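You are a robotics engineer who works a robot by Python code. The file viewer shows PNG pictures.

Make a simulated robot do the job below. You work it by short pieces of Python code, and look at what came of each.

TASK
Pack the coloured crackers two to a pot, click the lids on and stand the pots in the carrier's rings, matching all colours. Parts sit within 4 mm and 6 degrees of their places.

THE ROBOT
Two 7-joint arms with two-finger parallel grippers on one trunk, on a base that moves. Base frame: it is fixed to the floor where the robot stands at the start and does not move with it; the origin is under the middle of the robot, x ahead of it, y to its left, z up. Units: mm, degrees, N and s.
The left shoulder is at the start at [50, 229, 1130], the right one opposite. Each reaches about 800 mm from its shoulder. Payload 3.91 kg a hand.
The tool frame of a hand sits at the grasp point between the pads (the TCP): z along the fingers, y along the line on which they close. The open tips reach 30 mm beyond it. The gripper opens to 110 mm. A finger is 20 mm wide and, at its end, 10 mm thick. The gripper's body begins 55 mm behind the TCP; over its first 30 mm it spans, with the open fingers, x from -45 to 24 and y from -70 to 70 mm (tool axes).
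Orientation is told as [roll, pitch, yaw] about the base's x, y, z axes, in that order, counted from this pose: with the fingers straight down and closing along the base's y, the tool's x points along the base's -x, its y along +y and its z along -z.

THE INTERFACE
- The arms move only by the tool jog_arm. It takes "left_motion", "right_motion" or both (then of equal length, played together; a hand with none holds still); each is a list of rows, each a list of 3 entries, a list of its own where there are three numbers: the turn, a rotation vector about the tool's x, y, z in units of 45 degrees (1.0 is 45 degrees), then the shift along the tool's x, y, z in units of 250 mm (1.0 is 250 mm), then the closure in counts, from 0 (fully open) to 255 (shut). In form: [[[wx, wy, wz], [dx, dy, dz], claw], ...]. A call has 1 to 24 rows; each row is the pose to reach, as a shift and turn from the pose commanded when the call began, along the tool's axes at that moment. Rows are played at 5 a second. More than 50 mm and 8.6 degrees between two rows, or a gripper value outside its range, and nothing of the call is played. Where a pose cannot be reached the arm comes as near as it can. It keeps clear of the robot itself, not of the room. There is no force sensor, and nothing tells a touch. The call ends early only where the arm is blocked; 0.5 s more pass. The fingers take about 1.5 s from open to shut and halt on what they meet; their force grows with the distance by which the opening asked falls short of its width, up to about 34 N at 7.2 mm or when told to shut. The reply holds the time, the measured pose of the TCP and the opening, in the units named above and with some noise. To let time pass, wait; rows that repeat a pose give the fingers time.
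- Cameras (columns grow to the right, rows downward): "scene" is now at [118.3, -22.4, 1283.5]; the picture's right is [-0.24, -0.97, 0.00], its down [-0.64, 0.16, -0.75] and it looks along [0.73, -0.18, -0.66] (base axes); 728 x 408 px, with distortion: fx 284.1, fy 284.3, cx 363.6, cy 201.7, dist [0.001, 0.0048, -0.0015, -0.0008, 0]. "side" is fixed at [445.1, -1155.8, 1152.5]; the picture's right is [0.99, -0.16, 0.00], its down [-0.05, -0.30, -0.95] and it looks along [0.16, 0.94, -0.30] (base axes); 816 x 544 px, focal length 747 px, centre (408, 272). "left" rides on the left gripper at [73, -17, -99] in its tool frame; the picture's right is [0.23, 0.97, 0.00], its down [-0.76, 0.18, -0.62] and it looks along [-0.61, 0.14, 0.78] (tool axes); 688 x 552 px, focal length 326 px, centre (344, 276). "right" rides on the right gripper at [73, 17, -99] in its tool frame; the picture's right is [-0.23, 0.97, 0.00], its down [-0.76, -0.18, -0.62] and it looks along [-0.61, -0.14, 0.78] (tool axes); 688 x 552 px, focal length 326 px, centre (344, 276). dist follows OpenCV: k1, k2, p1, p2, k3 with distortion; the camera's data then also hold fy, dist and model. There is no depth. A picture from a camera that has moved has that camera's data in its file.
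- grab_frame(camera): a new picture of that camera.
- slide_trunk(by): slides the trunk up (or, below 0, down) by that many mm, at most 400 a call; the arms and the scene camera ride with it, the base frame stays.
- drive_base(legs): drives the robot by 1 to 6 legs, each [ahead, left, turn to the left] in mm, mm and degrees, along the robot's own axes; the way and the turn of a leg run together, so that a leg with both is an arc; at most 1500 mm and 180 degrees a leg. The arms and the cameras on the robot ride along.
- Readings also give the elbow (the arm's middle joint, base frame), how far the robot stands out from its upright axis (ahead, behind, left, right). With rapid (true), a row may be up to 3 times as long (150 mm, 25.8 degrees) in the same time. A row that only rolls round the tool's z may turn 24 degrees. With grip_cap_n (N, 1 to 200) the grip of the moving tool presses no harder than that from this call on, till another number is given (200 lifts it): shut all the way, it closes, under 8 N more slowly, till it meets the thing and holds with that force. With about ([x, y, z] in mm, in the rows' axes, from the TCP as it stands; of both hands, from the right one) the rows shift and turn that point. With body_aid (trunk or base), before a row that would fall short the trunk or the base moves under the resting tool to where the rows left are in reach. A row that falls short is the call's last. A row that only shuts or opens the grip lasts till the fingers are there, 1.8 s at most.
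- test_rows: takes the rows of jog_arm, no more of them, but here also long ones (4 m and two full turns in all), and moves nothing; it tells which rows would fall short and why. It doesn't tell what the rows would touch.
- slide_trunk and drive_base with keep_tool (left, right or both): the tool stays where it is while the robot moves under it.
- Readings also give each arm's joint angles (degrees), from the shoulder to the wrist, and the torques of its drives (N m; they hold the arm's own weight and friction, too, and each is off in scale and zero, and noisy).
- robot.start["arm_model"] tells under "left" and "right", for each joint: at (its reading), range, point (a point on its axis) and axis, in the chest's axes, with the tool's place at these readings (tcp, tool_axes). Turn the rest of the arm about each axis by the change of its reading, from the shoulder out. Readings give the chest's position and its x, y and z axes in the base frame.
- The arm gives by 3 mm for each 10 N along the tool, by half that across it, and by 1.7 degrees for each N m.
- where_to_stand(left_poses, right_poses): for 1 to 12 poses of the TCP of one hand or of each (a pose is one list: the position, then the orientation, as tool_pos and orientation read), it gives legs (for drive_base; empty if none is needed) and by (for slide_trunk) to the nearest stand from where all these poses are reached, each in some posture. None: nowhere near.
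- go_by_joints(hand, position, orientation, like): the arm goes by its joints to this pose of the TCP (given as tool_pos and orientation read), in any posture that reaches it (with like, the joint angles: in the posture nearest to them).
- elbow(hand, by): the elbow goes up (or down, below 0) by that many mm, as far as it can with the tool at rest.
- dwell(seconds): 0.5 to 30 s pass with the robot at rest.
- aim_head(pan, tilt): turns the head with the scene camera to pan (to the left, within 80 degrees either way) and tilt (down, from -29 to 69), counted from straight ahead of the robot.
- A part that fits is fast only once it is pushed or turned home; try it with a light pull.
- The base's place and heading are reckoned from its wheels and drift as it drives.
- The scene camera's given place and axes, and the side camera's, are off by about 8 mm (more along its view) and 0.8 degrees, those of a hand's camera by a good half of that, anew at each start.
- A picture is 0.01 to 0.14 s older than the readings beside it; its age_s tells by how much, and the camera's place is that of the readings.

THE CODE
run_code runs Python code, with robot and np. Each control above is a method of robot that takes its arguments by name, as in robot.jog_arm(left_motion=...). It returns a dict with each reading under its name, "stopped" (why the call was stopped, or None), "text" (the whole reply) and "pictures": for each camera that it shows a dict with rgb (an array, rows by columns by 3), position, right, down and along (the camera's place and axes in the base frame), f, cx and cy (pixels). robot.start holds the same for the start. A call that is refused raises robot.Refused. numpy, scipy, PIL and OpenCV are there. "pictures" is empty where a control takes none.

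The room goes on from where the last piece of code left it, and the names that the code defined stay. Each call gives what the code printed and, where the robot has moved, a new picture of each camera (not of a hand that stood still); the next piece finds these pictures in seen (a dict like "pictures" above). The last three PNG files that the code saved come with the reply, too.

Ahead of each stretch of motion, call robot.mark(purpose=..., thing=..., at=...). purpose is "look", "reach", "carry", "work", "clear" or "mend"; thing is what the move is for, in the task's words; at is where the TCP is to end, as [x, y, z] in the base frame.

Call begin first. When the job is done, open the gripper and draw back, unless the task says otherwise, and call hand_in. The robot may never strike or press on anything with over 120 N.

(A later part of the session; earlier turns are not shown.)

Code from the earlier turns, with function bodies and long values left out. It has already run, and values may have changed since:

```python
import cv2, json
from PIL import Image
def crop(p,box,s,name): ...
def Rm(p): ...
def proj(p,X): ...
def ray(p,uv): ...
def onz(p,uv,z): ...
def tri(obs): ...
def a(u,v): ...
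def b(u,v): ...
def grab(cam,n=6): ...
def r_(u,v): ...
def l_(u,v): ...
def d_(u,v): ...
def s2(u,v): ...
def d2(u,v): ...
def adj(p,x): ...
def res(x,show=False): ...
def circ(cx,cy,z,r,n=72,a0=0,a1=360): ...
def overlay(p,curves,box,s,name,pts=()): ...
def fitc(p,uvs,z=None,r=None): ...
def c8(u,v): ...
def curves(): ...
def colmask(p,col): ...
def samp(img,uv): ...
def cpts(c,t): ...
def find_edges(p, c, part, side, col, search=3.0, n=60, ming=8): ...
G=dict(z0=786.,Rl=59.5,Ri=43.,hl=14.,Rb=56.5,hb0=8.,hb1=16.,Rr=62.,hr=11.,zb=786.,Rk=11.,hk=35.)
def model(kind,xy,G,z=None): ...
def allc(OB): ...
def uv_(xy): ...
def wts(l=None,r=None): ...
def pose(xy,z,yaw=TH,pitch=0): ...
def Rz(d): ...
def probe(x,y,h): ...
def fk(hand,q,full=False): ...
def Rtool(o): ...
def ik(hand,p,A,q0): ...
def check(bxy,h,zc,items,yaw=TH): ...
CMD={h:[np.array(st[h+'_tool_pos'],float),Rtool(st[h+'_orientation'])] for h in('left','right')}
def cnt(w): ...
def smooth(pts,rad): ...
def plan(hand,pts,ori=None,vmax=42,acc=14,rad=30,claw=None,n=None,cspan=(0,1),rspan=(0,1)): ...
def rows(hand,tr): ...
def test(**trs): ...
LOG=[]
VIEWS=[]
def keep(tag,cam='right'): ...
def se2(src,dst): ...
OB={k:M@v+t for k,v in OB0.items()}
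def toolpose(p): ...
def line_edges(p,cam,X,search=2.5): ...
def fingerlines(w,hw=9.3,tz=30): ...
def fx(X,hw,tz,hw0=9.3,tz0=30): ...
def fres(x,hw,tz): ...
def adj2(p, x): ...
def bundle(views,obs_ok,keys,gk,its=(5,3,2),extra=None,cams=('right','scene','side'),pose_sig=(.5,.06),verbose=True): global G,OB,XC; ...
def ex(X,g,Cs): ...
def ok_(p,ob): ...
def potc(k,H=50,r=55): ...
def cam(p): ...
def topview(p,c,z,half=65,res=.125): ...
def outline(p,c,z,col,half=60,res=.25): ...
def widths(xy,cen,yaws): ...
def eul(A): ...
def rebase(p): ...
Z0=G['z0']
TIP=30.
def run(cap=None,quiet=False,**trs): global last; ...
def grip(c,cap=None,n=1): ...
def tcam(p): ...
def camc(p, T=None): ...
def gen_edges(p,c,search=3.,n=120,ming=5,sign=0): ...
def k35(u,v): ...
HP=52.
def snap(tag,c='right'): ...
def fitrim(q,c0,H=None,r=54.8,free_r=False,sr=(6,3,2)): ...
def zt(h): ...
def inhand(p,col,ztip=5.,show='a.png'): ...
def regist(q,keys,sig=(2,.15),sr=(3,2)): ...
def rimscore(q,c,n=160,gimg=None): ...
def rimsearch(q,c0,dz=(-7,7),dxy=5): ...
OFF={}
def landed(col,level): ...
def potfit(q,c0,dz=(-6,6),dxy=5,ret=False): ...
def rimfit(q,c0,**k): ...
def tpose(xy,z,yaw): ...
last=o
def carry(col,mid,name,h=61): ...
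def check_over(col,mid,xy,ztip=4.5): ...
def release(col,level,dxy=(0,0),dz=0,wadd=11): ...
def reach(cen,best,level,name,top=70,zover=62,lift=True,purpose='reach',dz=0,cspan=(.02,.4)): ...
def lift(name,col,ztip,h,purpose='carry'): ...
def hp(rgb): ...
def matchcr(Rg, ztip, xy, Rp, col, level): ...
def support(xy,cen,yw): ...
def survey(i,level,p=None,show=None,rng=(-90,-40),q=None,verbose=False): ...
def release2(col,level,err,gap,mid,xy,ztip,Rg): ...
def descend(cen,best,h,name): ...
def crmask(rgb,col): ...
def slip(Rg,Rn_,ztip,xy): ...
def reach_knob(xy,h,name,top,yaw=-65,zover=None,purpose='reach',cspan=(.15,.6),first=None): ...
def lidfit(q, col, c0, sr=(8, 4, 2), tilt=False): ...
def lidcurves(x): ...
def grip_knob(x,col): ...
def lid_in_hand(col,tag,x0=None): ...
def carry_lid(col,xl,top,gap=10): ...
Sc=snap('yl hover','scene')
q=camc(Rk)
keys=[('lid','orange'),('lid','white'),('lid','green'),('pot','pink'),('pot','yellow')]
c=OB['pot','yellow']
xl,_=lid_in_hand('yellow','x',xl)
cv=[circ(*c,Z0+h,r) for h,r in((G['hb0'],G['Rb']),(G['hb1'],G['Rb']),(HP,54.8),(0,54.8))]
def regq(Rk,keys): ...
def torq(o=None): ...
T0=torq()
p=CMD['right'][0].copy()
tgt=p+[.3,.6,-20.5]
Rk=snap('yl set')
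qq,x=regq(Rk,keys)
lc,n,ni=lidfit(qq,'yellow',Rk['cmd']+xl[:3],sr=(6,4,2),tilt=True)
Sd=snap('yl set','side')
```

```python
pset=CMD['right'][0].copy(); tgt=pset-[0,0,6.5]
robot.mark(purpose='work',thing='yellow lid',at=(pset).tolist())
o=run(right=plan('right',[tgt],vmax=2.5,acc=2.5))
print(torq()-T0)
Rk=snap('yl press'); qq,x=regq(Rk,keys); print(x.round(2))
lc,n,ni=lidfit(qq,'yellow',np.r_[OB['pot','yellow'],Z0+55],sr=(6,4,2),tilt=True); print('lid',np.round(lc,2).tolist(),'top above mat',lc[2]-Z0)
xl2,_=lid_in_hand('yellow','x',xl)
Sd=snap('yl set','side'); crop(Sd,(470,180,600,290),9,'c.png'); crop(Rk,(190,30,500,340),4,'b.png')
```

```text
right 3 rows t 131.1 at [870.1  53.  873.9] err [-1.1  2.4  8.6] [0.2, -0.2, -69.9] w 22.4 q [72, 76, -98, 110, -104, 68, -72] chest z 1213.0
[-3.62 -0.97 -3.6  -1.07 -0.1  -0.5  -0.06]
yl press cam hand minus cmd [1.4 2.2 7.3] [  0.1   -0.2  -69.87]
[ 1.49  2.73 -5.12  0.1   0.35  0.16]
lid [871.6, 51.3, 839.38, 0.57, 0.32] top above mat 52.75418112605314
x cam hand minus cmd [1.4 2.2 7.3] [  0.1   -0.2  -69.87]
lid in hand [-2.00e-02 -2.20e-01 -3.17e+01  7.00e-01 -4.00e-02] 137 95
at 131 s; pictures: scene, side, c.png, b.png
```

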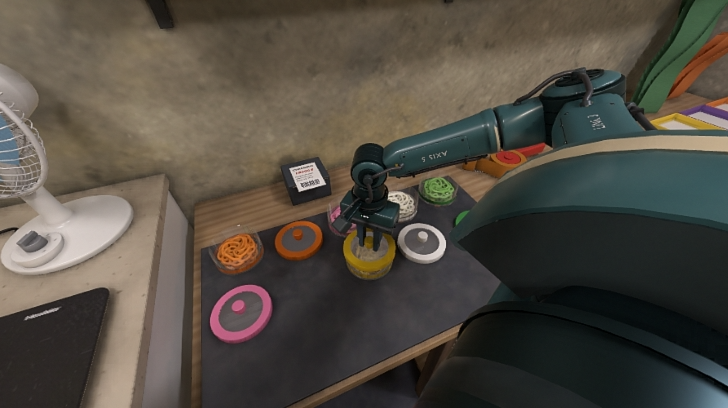

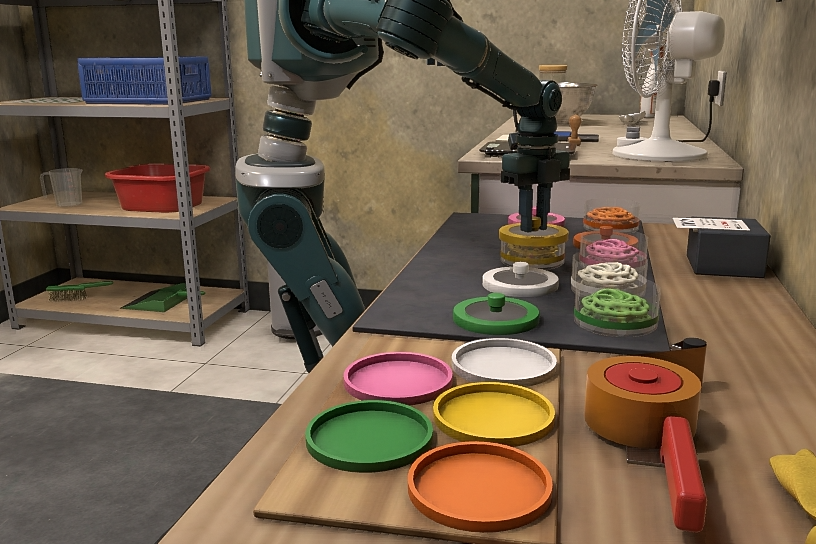

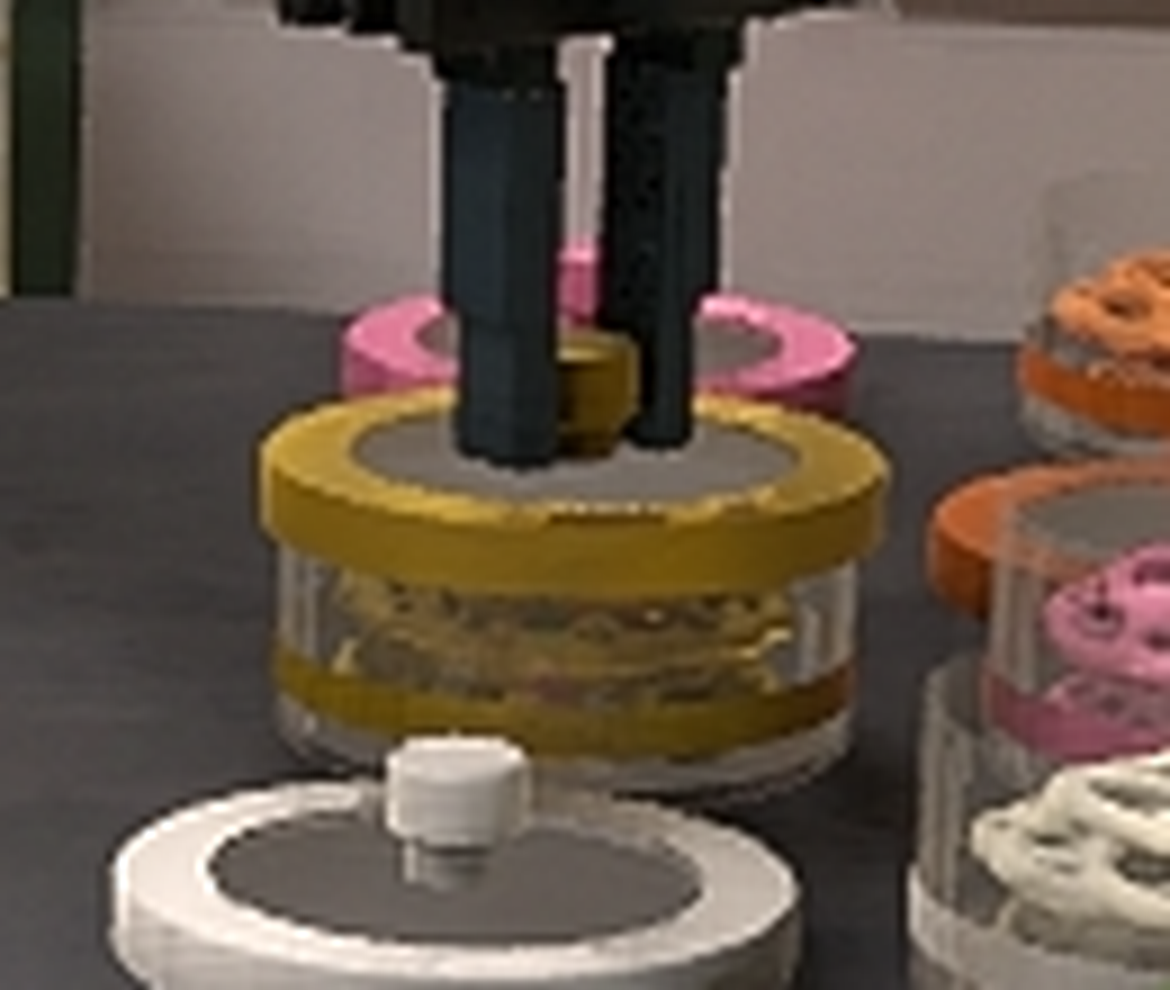

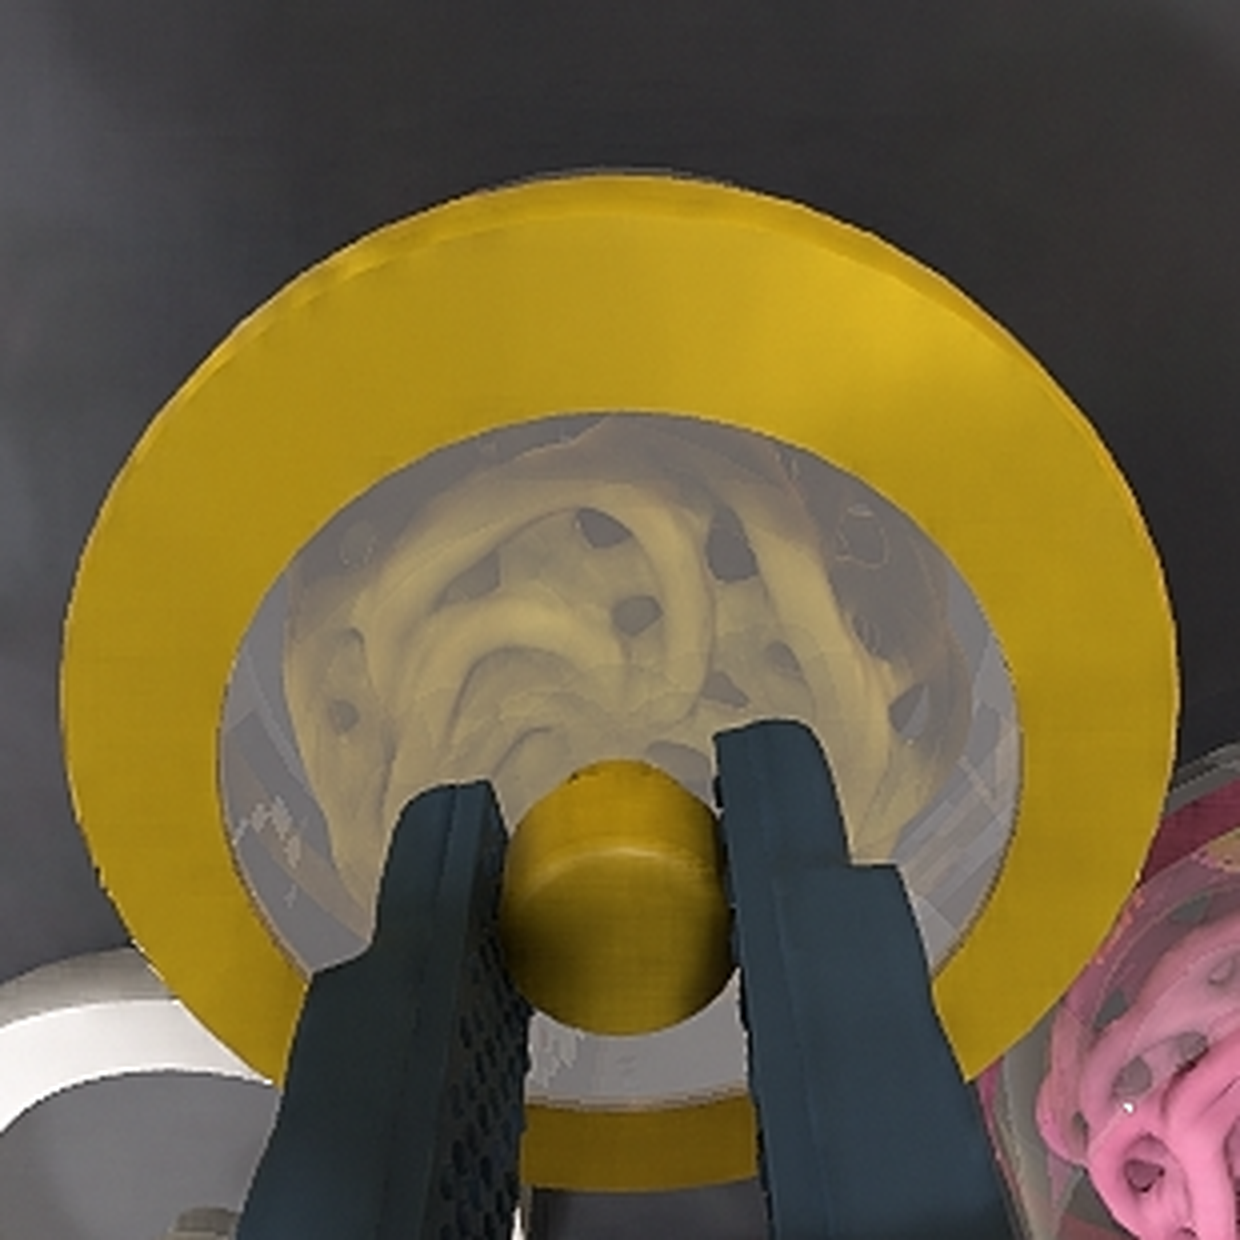

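```python
def jac(q):
    q=np.array(q,float); P0,A0=fk('right',q); J=[]
    for i in range(7):
        d=q.copy(); d[i]+=.01; P1,_=fk('right',d); J.append((P1-P0)/1000/np.radians(.01))
    return np.array(J)
def force(dT,o=None):
    o=o or last; J=jac(o['right_joint angles']); return -np.linalg.lstsq(J,dT,rcond=None)[0], -(J[:,2]@dT)/(J[:,2]@J[:,2])
print(jac(last['right_joint angles']).round(3)); print(force(torq()-T0))
print(force(np.array(LOG[-2]['right_joint torques'])-T0))
```

```text
[[ 0.34   0.     0.319]
 [-0.141 -0.407  0.045]
 [ 0.32   0.053  0.277]
 [-0.145  0.344  0.057]
 [-0.105  0.141 -0.   ]
 [-0.152 -0.114  0.   ]
 [-0.     0.    -0.   ]]
(array([-2.10178445, -0.16336915, 14.37385517]), np.float64(12.27500292174126))
(array([0.91238617, 0.94325163, 1.44638473]), np.float64(2.4337149327918954))
at 131 s; pictures: none, as the robot has not moved
```

```python
Rk_p1=Rk; Sd_p1=Sd
tgt=pset-[0,0,13.5]
o=run(right=plan('right',[tgt],vmax=2.5,acc=2.5))
print(torq()-T0, force(torq()-T0))
Rk=snap('yl press2')
Sd=snap('yl set','side'); crop(Sd,(470,180,600,290),9,'c.png'); crop(Rk,(190,30,500,340),4,'b.png')
def shift(a,b,box):
    A=cv2.cvtColor(a['rgb'],cv2.COLOR_RGB2GRAY).astype(np.float32); B=cv2.cvtColor(b['rgb'],cv2.COLOR_RGB2GRAY).astype(np.float32)
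    A=cv2.GaussianBlur(A,(0,0),.7);B=cv2.GaussianBlur(B,(0,0),.7)
    x0,y0,x1,y1=box; W=np.array([[1,0,x0],[0,1,y0]],np.float32)
    try: cc,W=cv2.findTransformECC(A[y0:y1,x0:x1],B,W,cv2.MOTION_TRANSLATION,(3,100,1e-6),None,1)
    except Exception as e: return None
    return (W[:,2]-[x0,y0]).round(2),round(cc,3)
print('cracker',shift(Rk_p1,Rk,(285,145,400,200)),'pink',shift(Rk_p1,Rk,(480,240,620,340)),'side lid',shift(Sd_p1,Sd,(497,222,570,245)))
```

```text
right 3 rows t 131.9 at [870.4  53.2 873.8] err [-0.8  2.6 15.5] [0.2, -0.3, -69.9] w 22.4 q [72, 76, -98, 110, -104, 68, -73] chest z 1212.3
[-7.92 -3.7  -6.56 -1.55 -0.21 -1.63 -0.08] (array([-6.69690325, -3.42935135, 31.91537973]), np.float64(24.973462577867885))
yl press2 cam hand minus cmd [ 1.7  2.4 14.1] [  0.08  -0.32 -69.89]
cracker (array([-0.08, -0.01]), 0.998) pink (array([-0.49,  0.1 ]), 0.996) side lid (array([-0.14,  0.41]), 0.98)
at 132 s; pictures: scene, side, c.png, b.png
```

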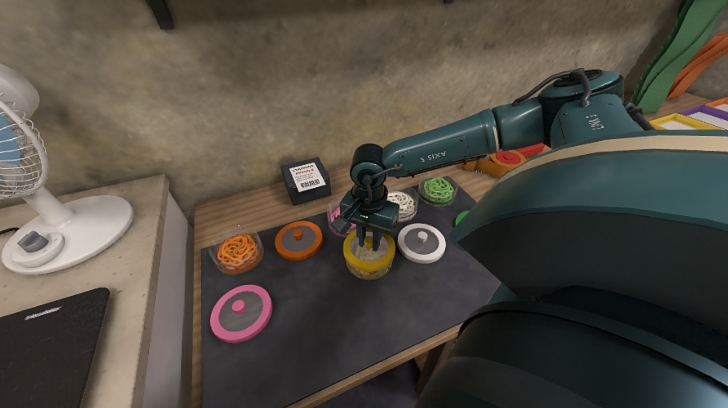

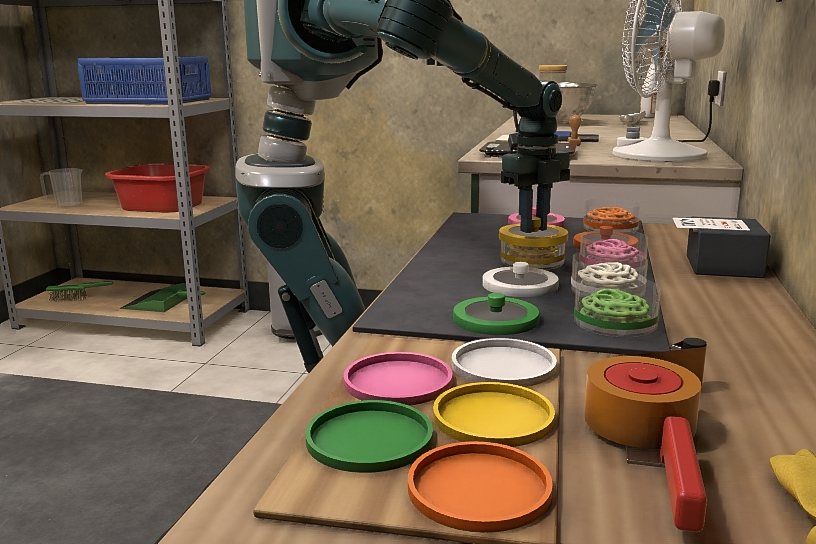

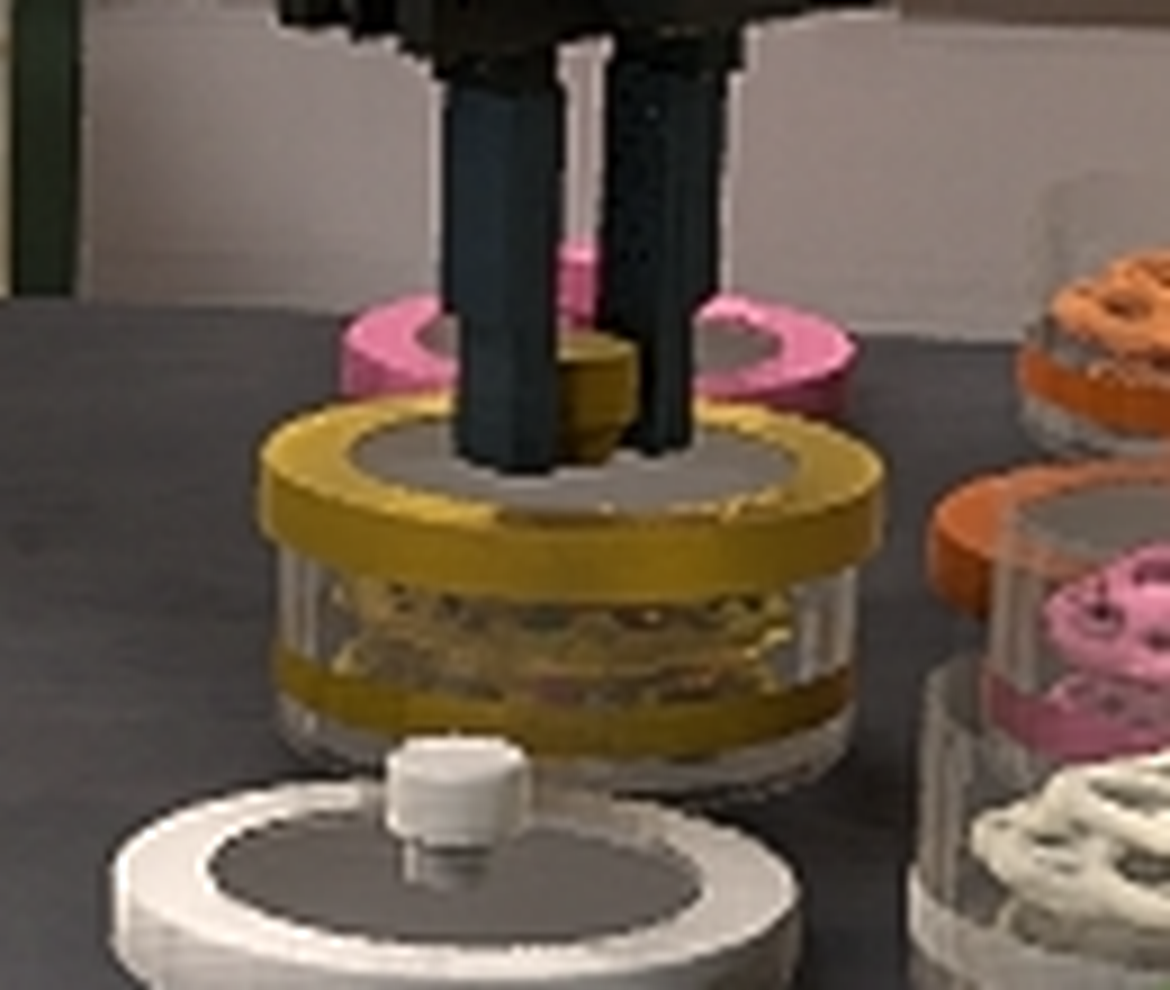

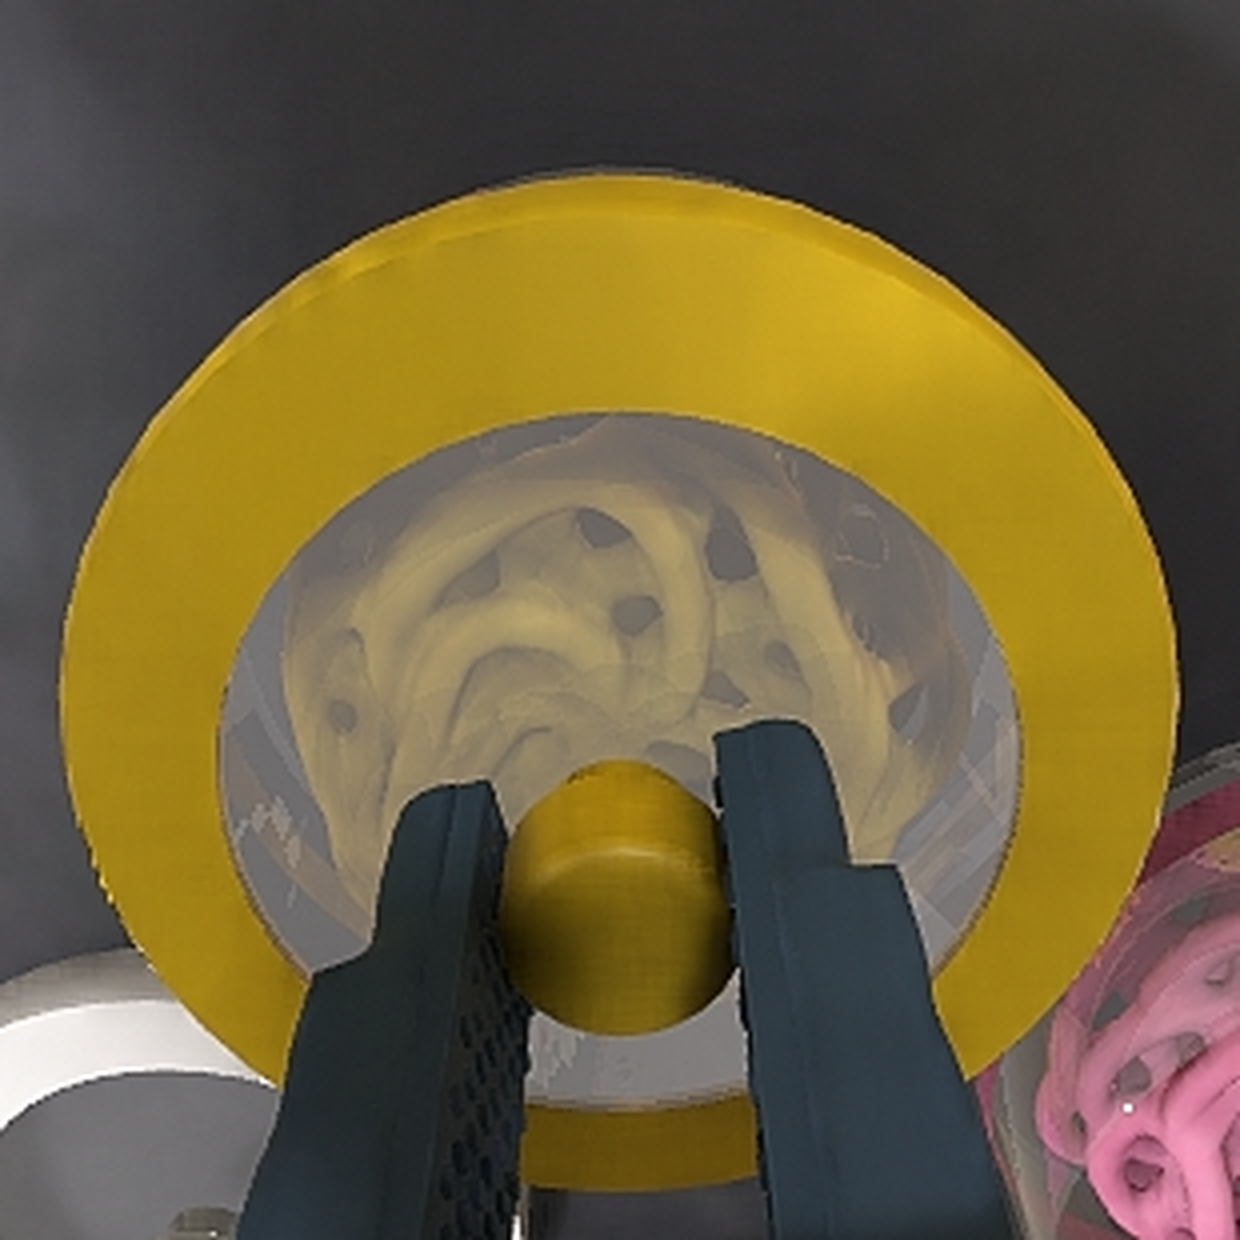

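```python
Rk_p2=Rk; Sd_p2=Sd
tgt=pset+[0,0,5.5]
robot.mark(purpose='work',thing='yellow lid',at=tgt.tolist())
o=run(right=plan('right',[tgt],vmax=6,acc=5))
print(torq()-T0, force(torq()-T0))
Rk=snap('yl pull')
Sd=snap('yl set','side'); crop(Sd,(470,180,600,290),9,'c.png'); crop(Rk,(190,30,500,340),4,'b.png')
print('cracker',shift(Rk_p2,Rk,(285,145,400,200)),'pink',shift(Rk_p2,Rk,(480,240,620,340)),'side lid',shift(Sd_p2,Sd,(497,222,570,245)),'side band',shift(Sd_p2,Sd,(500,253,565,262)))
```

```text
right 4 rows t 133.1 at [870.5  51.2 878.8] err [-0.7  0.6  1.5] [0.4, -0.2, -69.9] w 22.4 q [72, 77, -98, 111, -104, 68, -72] chest z 1211.7
[ 0.94  0.55 -0.04  0.34  0.05  0.07 -0.07] (array([ 1.45608764,  0.38590542, -3.26046589]), np.float64(-1.8035657637210956))
yl pull cam hand minus cmd [1.4 2.5 0.4] [  0.34  -0.29 -69.88]
cracker (array([ 0.02, -0.01]), 0.995) pink (array([-2.02, -5.47]), 0.966) side lid (array([ 0.05, -1.83]), 0.926) side band (array([-0.15, -2.11]), 0.835)
at 133 s; pictures: scene, right, side, c.png, b.png
```

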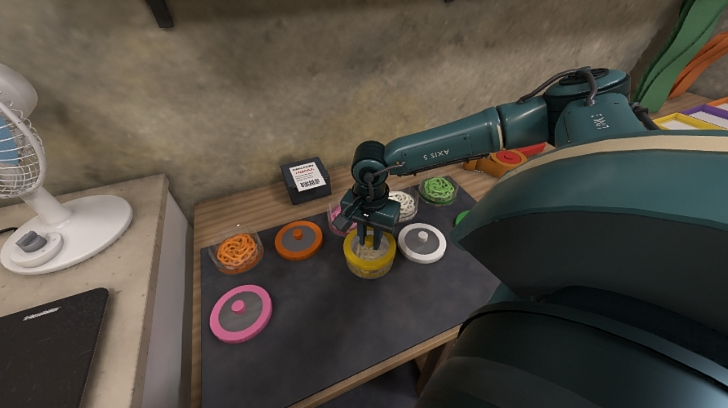

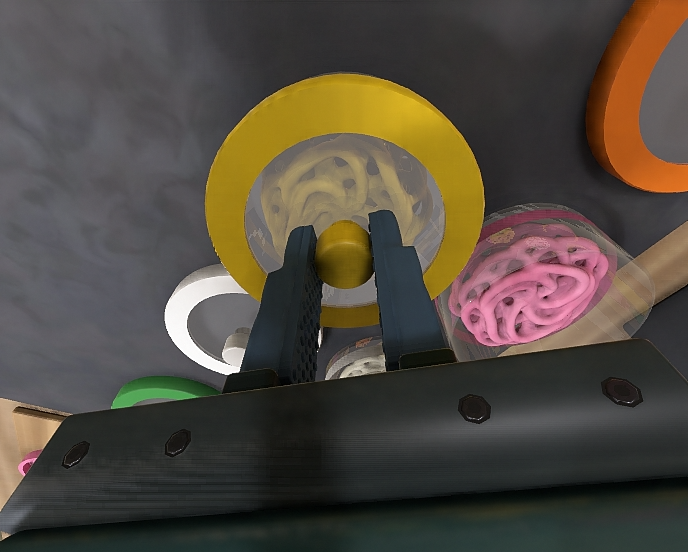

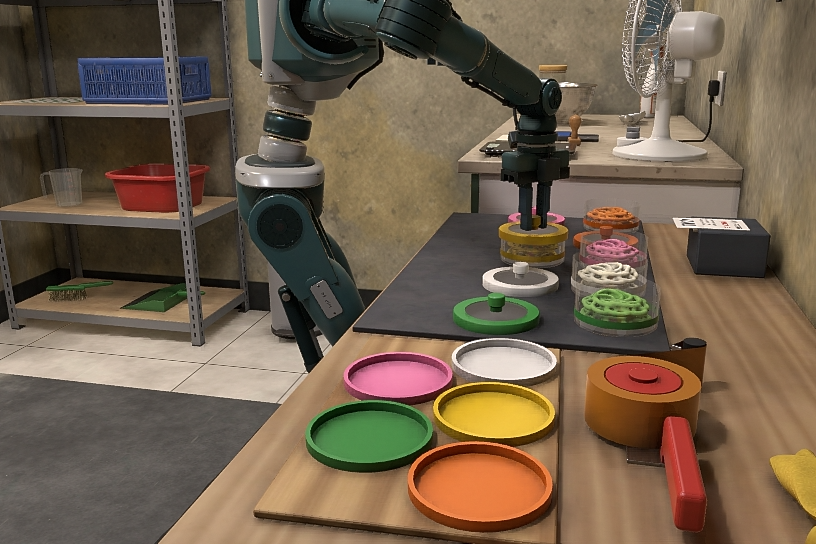

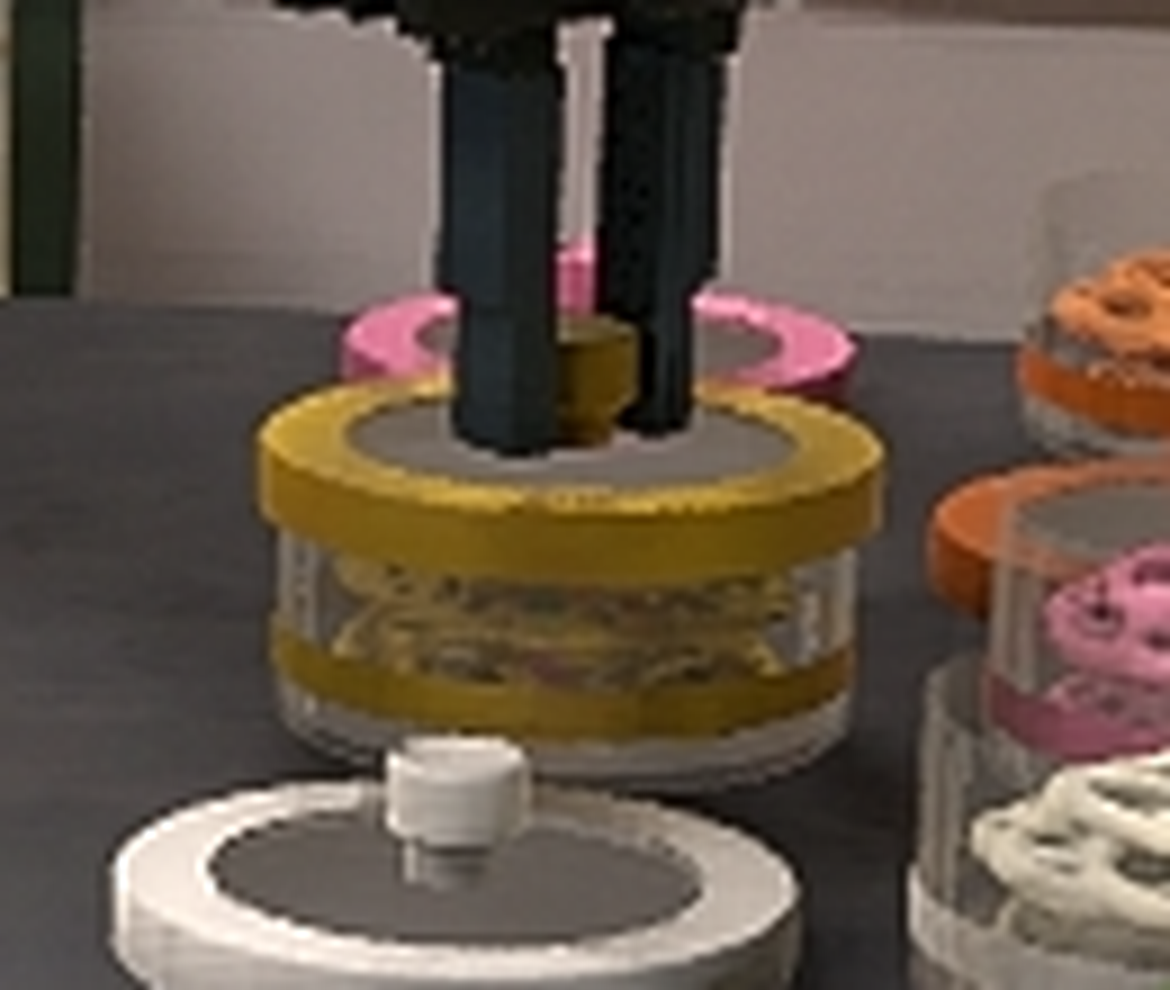

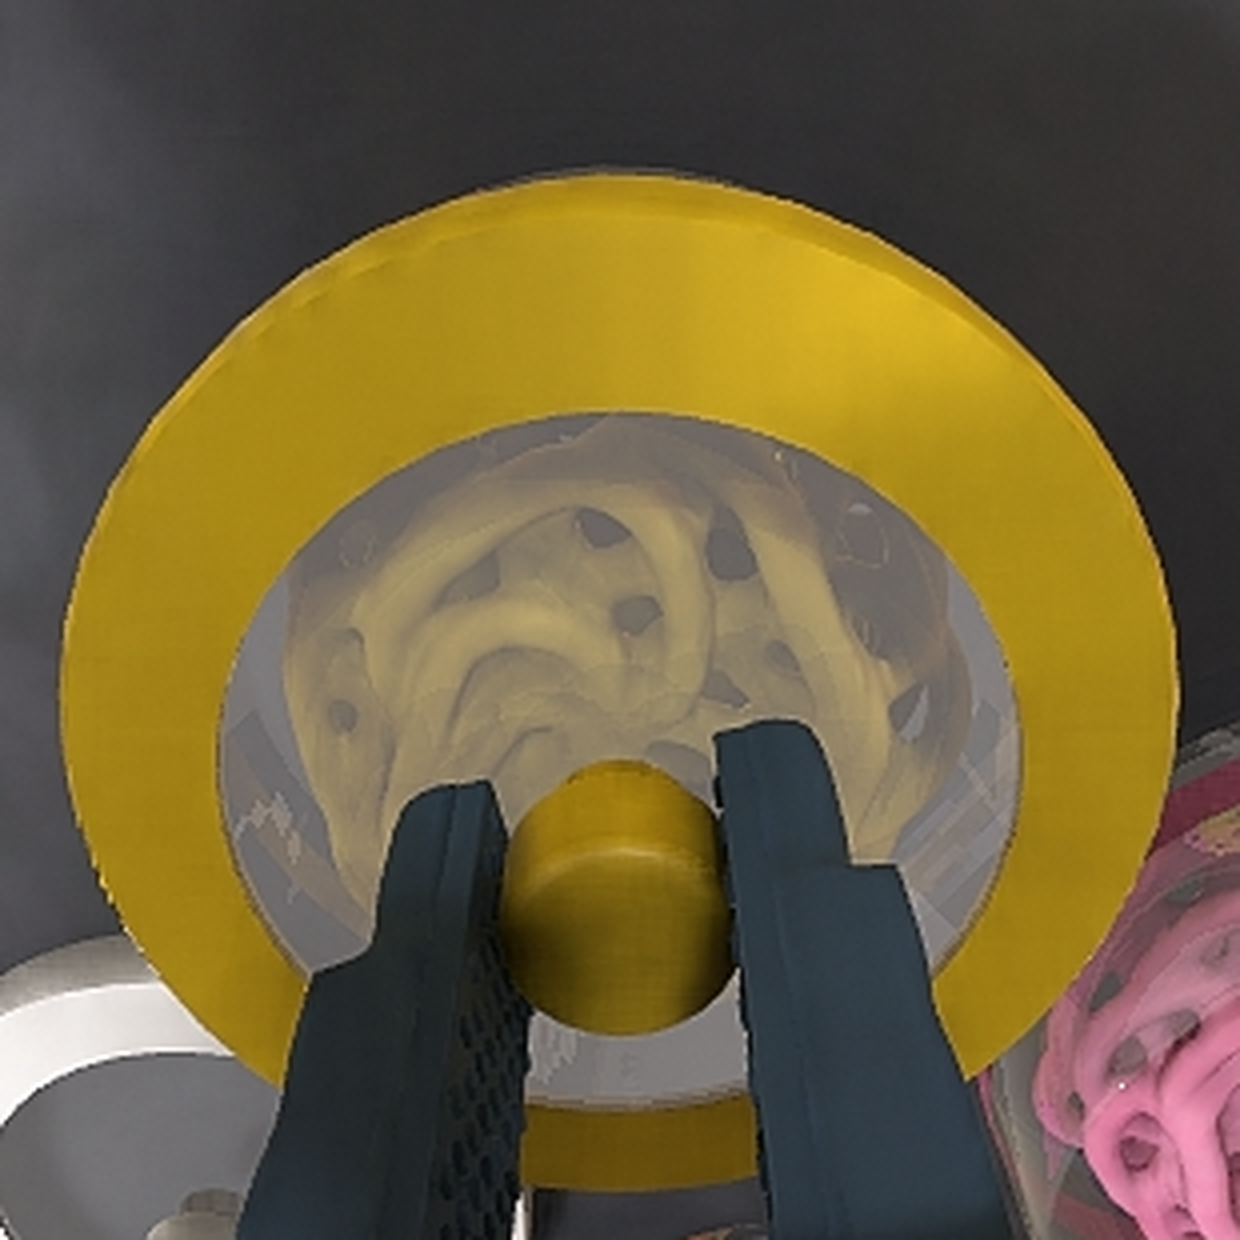

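```python
def setdown_release(p,col):
    A=CMD['right'][1]
    tr=plan('right',[p],vmax=4,acc=3); tr+=[(p,A,cnt(42))]
    robot.mark(purpose='clear',thing=col+' lid',at=p.tolist())
    return run(cap=200,right=tr)
SEAT={'yellow':pset.copy()}
setdown_release(pset+[0,0,.3],'yellow')
Rk=snap('yl released'); xr,n,ni=lidfit(camc(Rk),'yellow',np.r_[OB['pot','yellow'],Z0+55],tilt=True); print('released lid (cmd frame)',np.round(xr,2).tolist(),xr[2]-Z0)
KN={'yellow':xr.copy()}
col='white'; xy=OB['lid',col]-[.5,1.5]
reach_knob(xy,18,'white lid',88,yaw=-70)
Rk=snap('white knob'); x,n,ni=lidfit(camc(Rk),col,np.r_[xy,Z0+G['hl']-1]); print(np.round(x,2).tolist(),n,ni,'d',(x[:2]-xy).round(2),x[2]-Z0)
overlay(camc(Rk),lidcurves(x),(170,30,520,380),3,'a.png')
```

```text
right 3 rows t 133.9 at [870.6  50.2 874.3] err [-0.6 -0.4  2.2] [0.3, -0.2, -69.9] w 42.1 q [72, 77, -98, 111, -104, 68, -72] chest z 1211.9
yl released cam hand minus cmd [0.6 2.2 1.5] [  0.15  -0.34 -70.  ]
released lid (cmd frame) [863.24, 47.93, 840.69, 0.7, -0.22] 54.060336767722674
right 9 rows t 136.1 at [810.1 -72.3 836.3] err [-0.9  1.   1.7] [0.3, -0.2, -69.9] w 42.2 q [65, 91, -100, 102, -98, 55, -95] chest z 1205.9
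white knob cam hand minus cmd [0.8 3.5 0. ] [  0.29  -0.27 -69.93]
[810.64, -74.86, 799.04, 0.01, 0.0] 129 94 d [-0.31 -1.51] 12.409000475879225
at 136 s; pictures: scene, right, side, a.png
```

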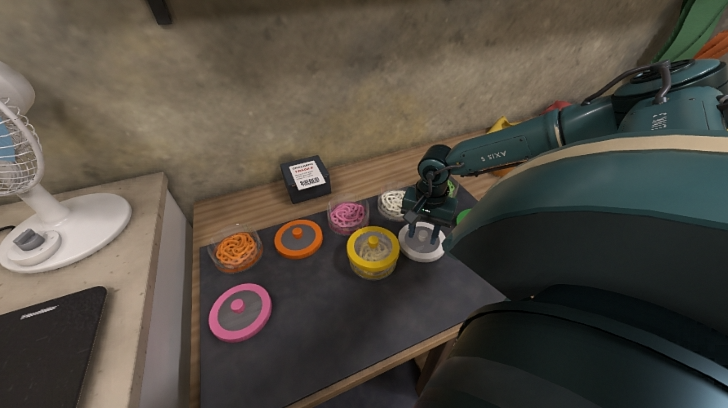

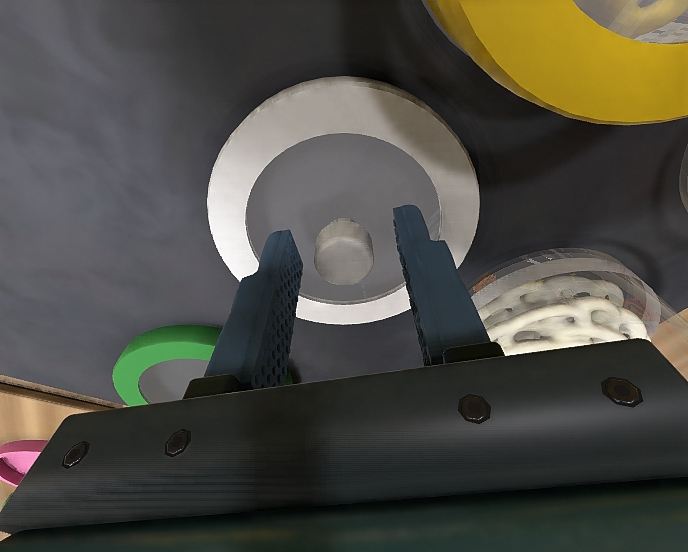

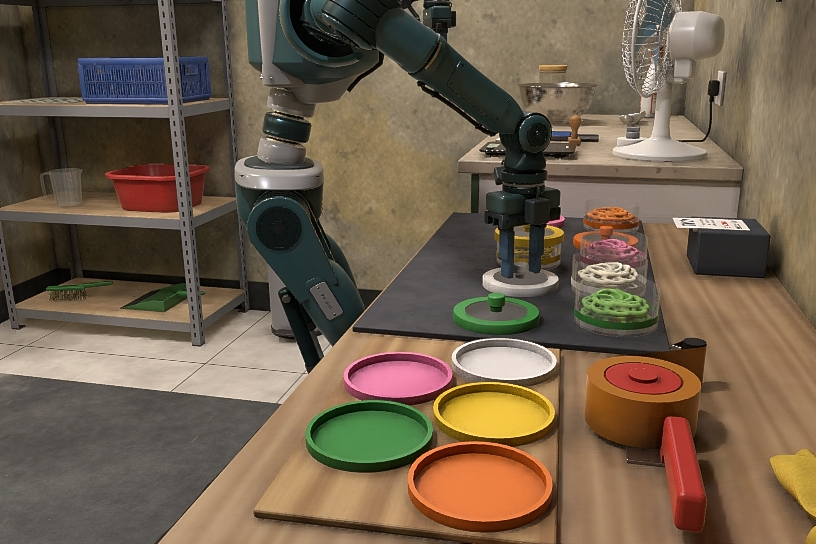

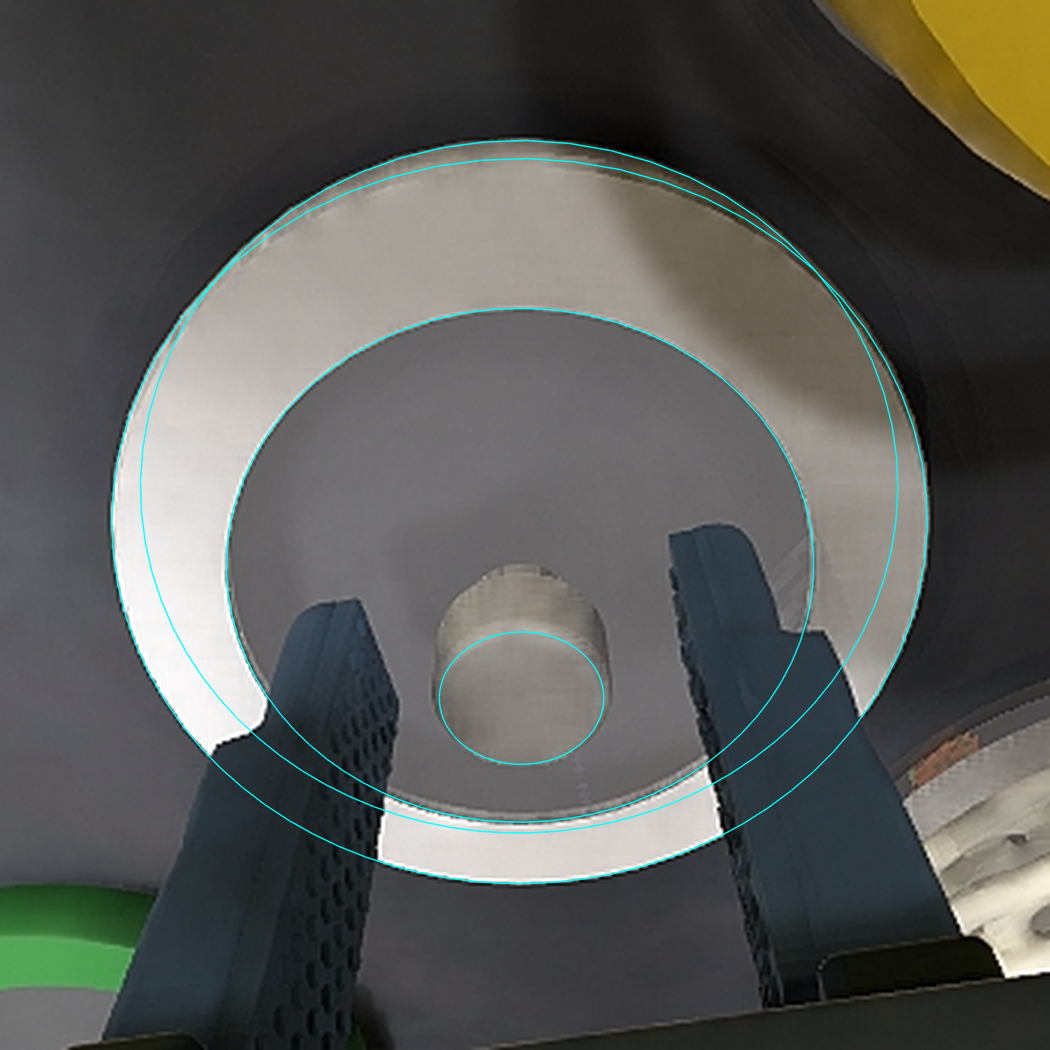

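```python
Rr_=[v for v in VIEWS if v['tag']=='yl released'][-1]
overlay(camc(Rr_),lidcurves(xr),(170,30,520,380),3,'a.png'); crop(Rr_,(250,170,450,320),6,'b.png')
Sd=snap('w','side'); crop(Sd,(470,200,600,310),9,'c.png')
```

```text
at 136 s; pictures: a.png, b.png, c.png
```

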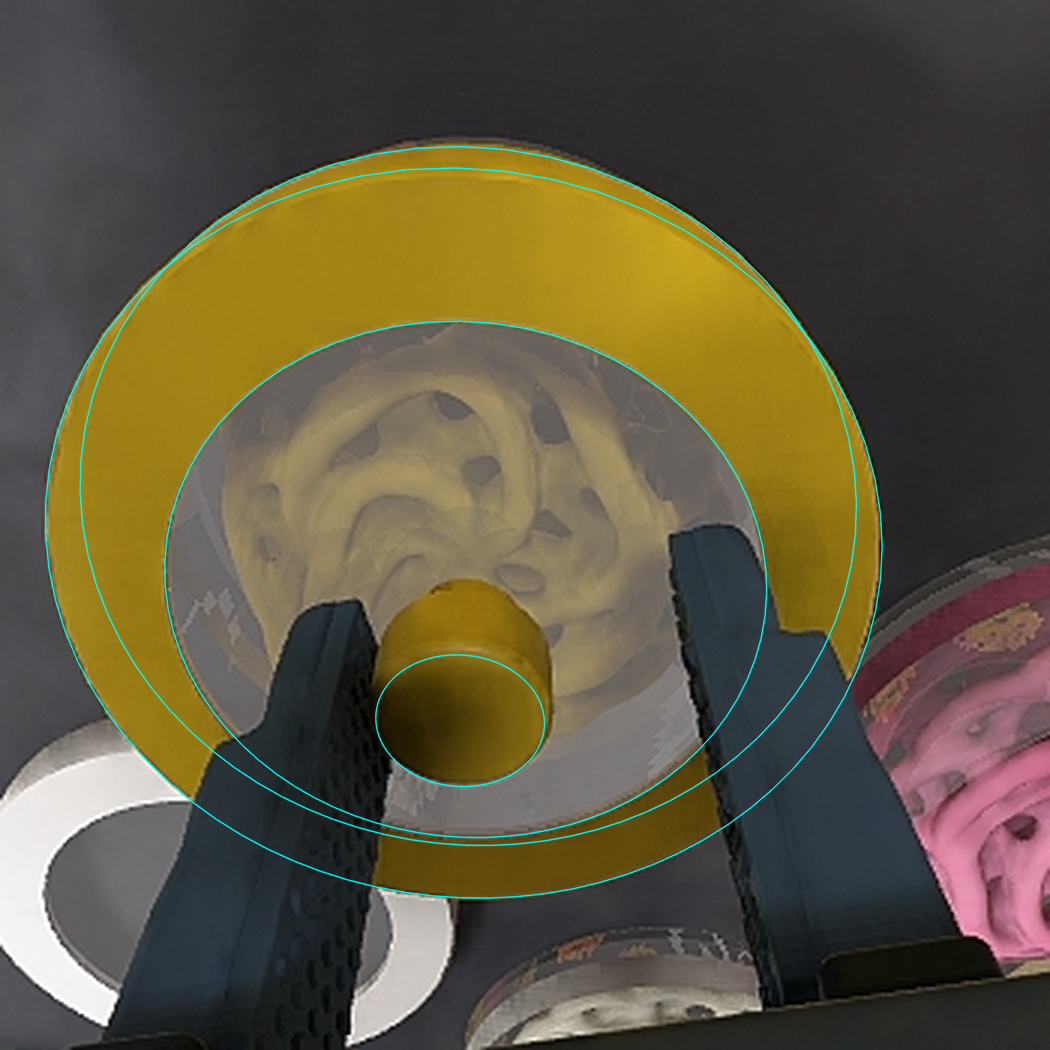

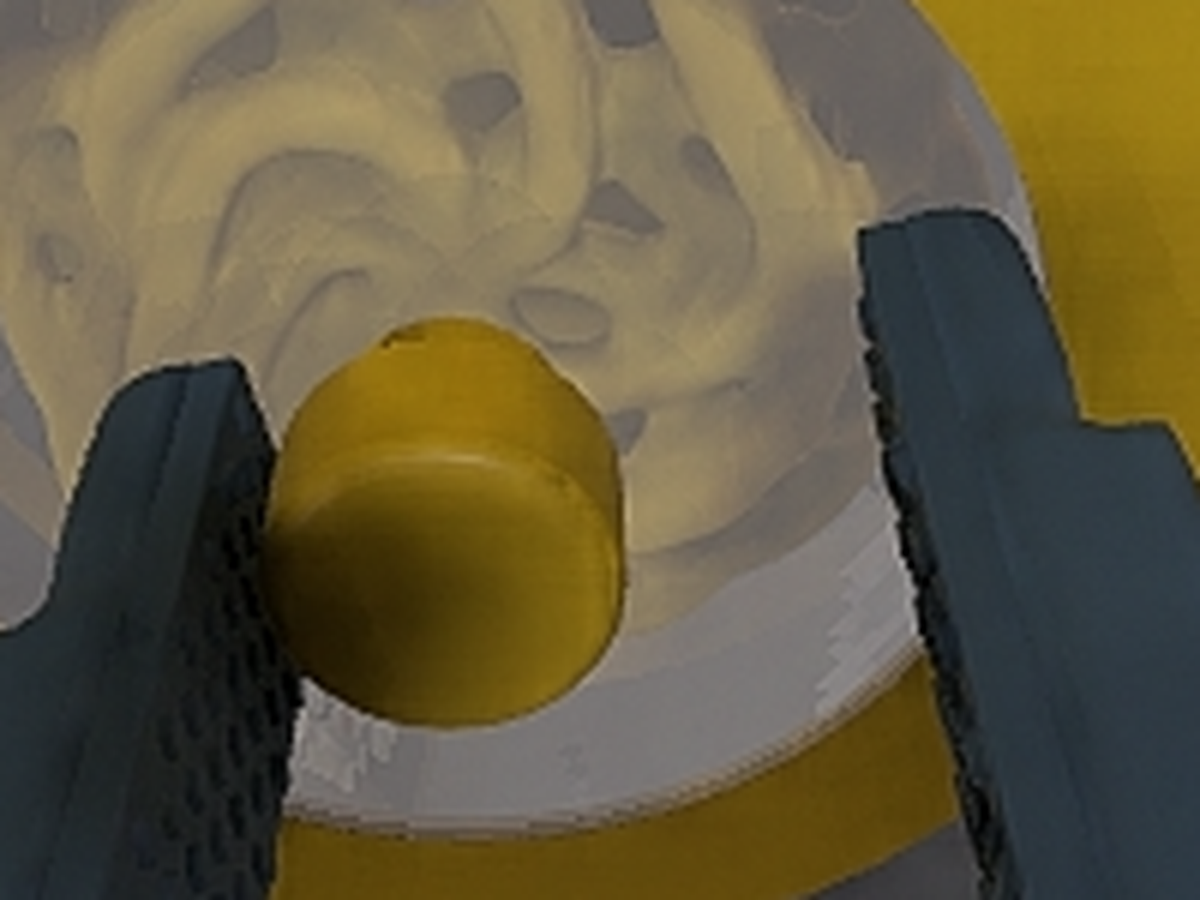

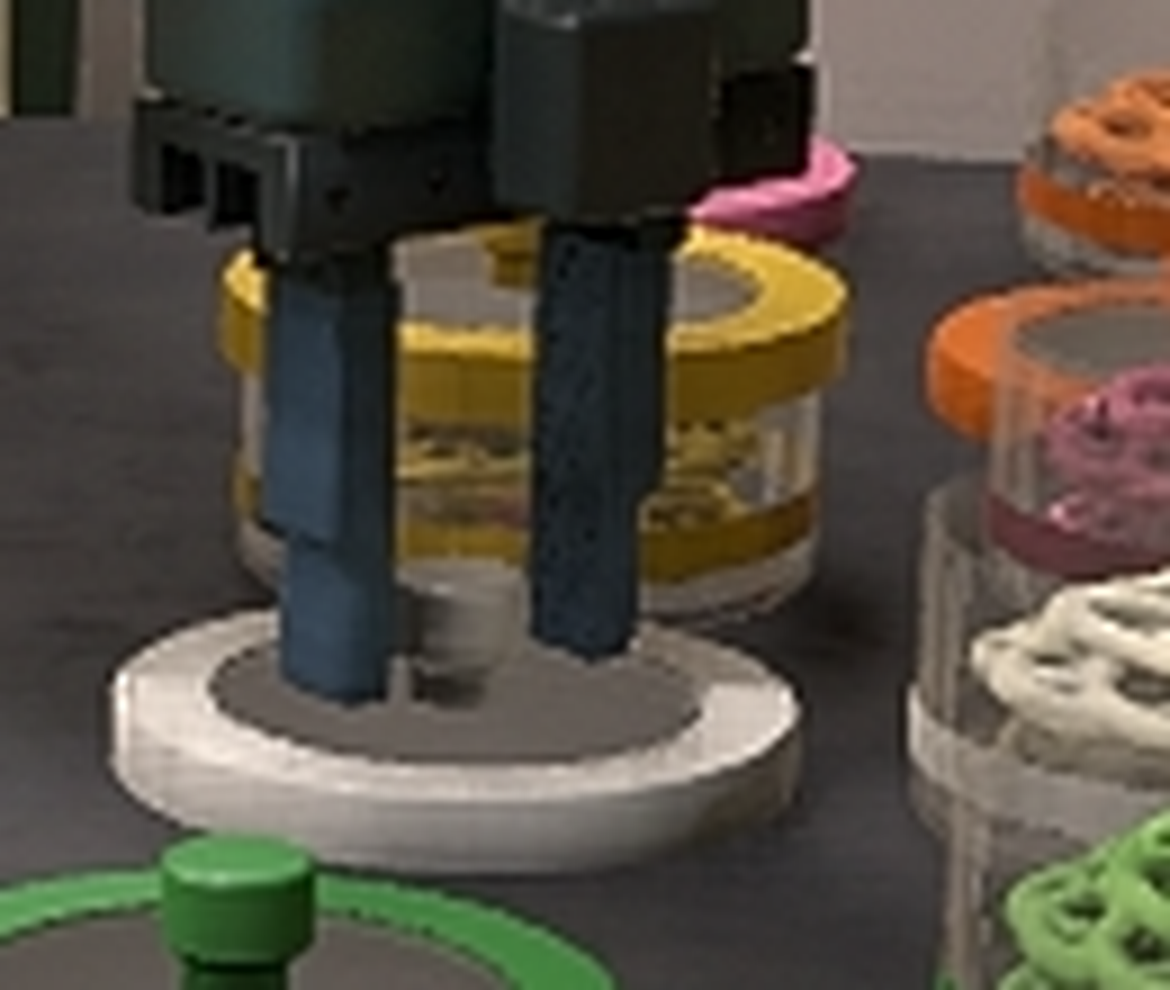

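```python
OB['pot','yellow']=KN['yellow'][:2]-OFF['yellow'][:2]
def grip_knob(x,col,up=5):
    p,A=CMD['right']; tgt=np.r_[x[:2],x[2]+up+TIP]
    tr=plan('right',[tgt],vmax=6,acc=4); tr+=[(tgt,A,255)]
    run(cap=200,right=tr)
    return lid_in_hand(col,'lid gripped',np.r_[0,0,-TIP-up])
xl,Rk=grip_knob(x,col)
assert abs(last['right_gripper_width']-22.4)<1.5 and np.abs(xl[:2]).max()<2.5
carry_lid(col,xl,70)
T0=torq()
xl,Rk=lid_in_hand(col,'white hover',xl)
keys=[('lid','green'),('pot','pink'),('pot','green'),('pot','white')]
qq,x=regist(camc(Rk),keys); print(x.round(2))
lc,n,ni=lidfit(qq,col,Rk['cmd']+xl[:3],sr=(4,2),tilt=True); c=OB['pot',col]; print('lid in registered frame',np.round(lc,2).tolist(),'pot',c)
def potcurves(c,z=None):
    z=Z0 if z is None else z
    return [circ(*c[:2],z+h,r) for h,r in((G['hb0'],G['Rb']),(G['hb1'],G['Rb']),(HP,54.8),(0,54.8))]
overlay(qq,potcurves(c),(190,30,500,340),4,'a.png'); crop(Rk,(190,30,500,340),4,'b.png')
Sd=snap('w','side'); crop(Sd,(540,200,680,340),8,'c.png')
```

```text
right 2 rows t 137.2 at [809.6 -75.  836.2] err [-1.  -0.1  2.2] [0.3, -0.2, -69.9] w 22.1 q [65, 91, -100, 102, -98, 55, -96] chest z 1205.9
lid gripped cam hand minus cmd [ 0.7  1.5 -0. ] [  0.17  -0.19 -69.93]
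lid in hand [ -0.3    0.5  -35.21   0.55   0.29] 129 102
right 9 rows t 139.4 at [ 932.1 -130.4  897.2] err [-0.6 -0.3  1.5] [0.3, -0.1, -69.8] w 22.1 q [77, 75, -96, 73, -88, 70, -112] chest z 1210.3
white hover cam hand minus cmd [1.1 0.8 0.1] [  0.17  -0.16 -69.84]
lid in hand [ -0.24   0.62 -35.15   0.96   0.45] 103 79
[-0.31 -1.12 -1.3   0.28  0.02 -0.41]
lid in registered frame [932.12, -128.42, 861.27, 0.73, 0.15] pot [ 932.40877663 -127.07237486]
at 139 s; pictures: scene, right, side, a.png, b.png, c.png
```

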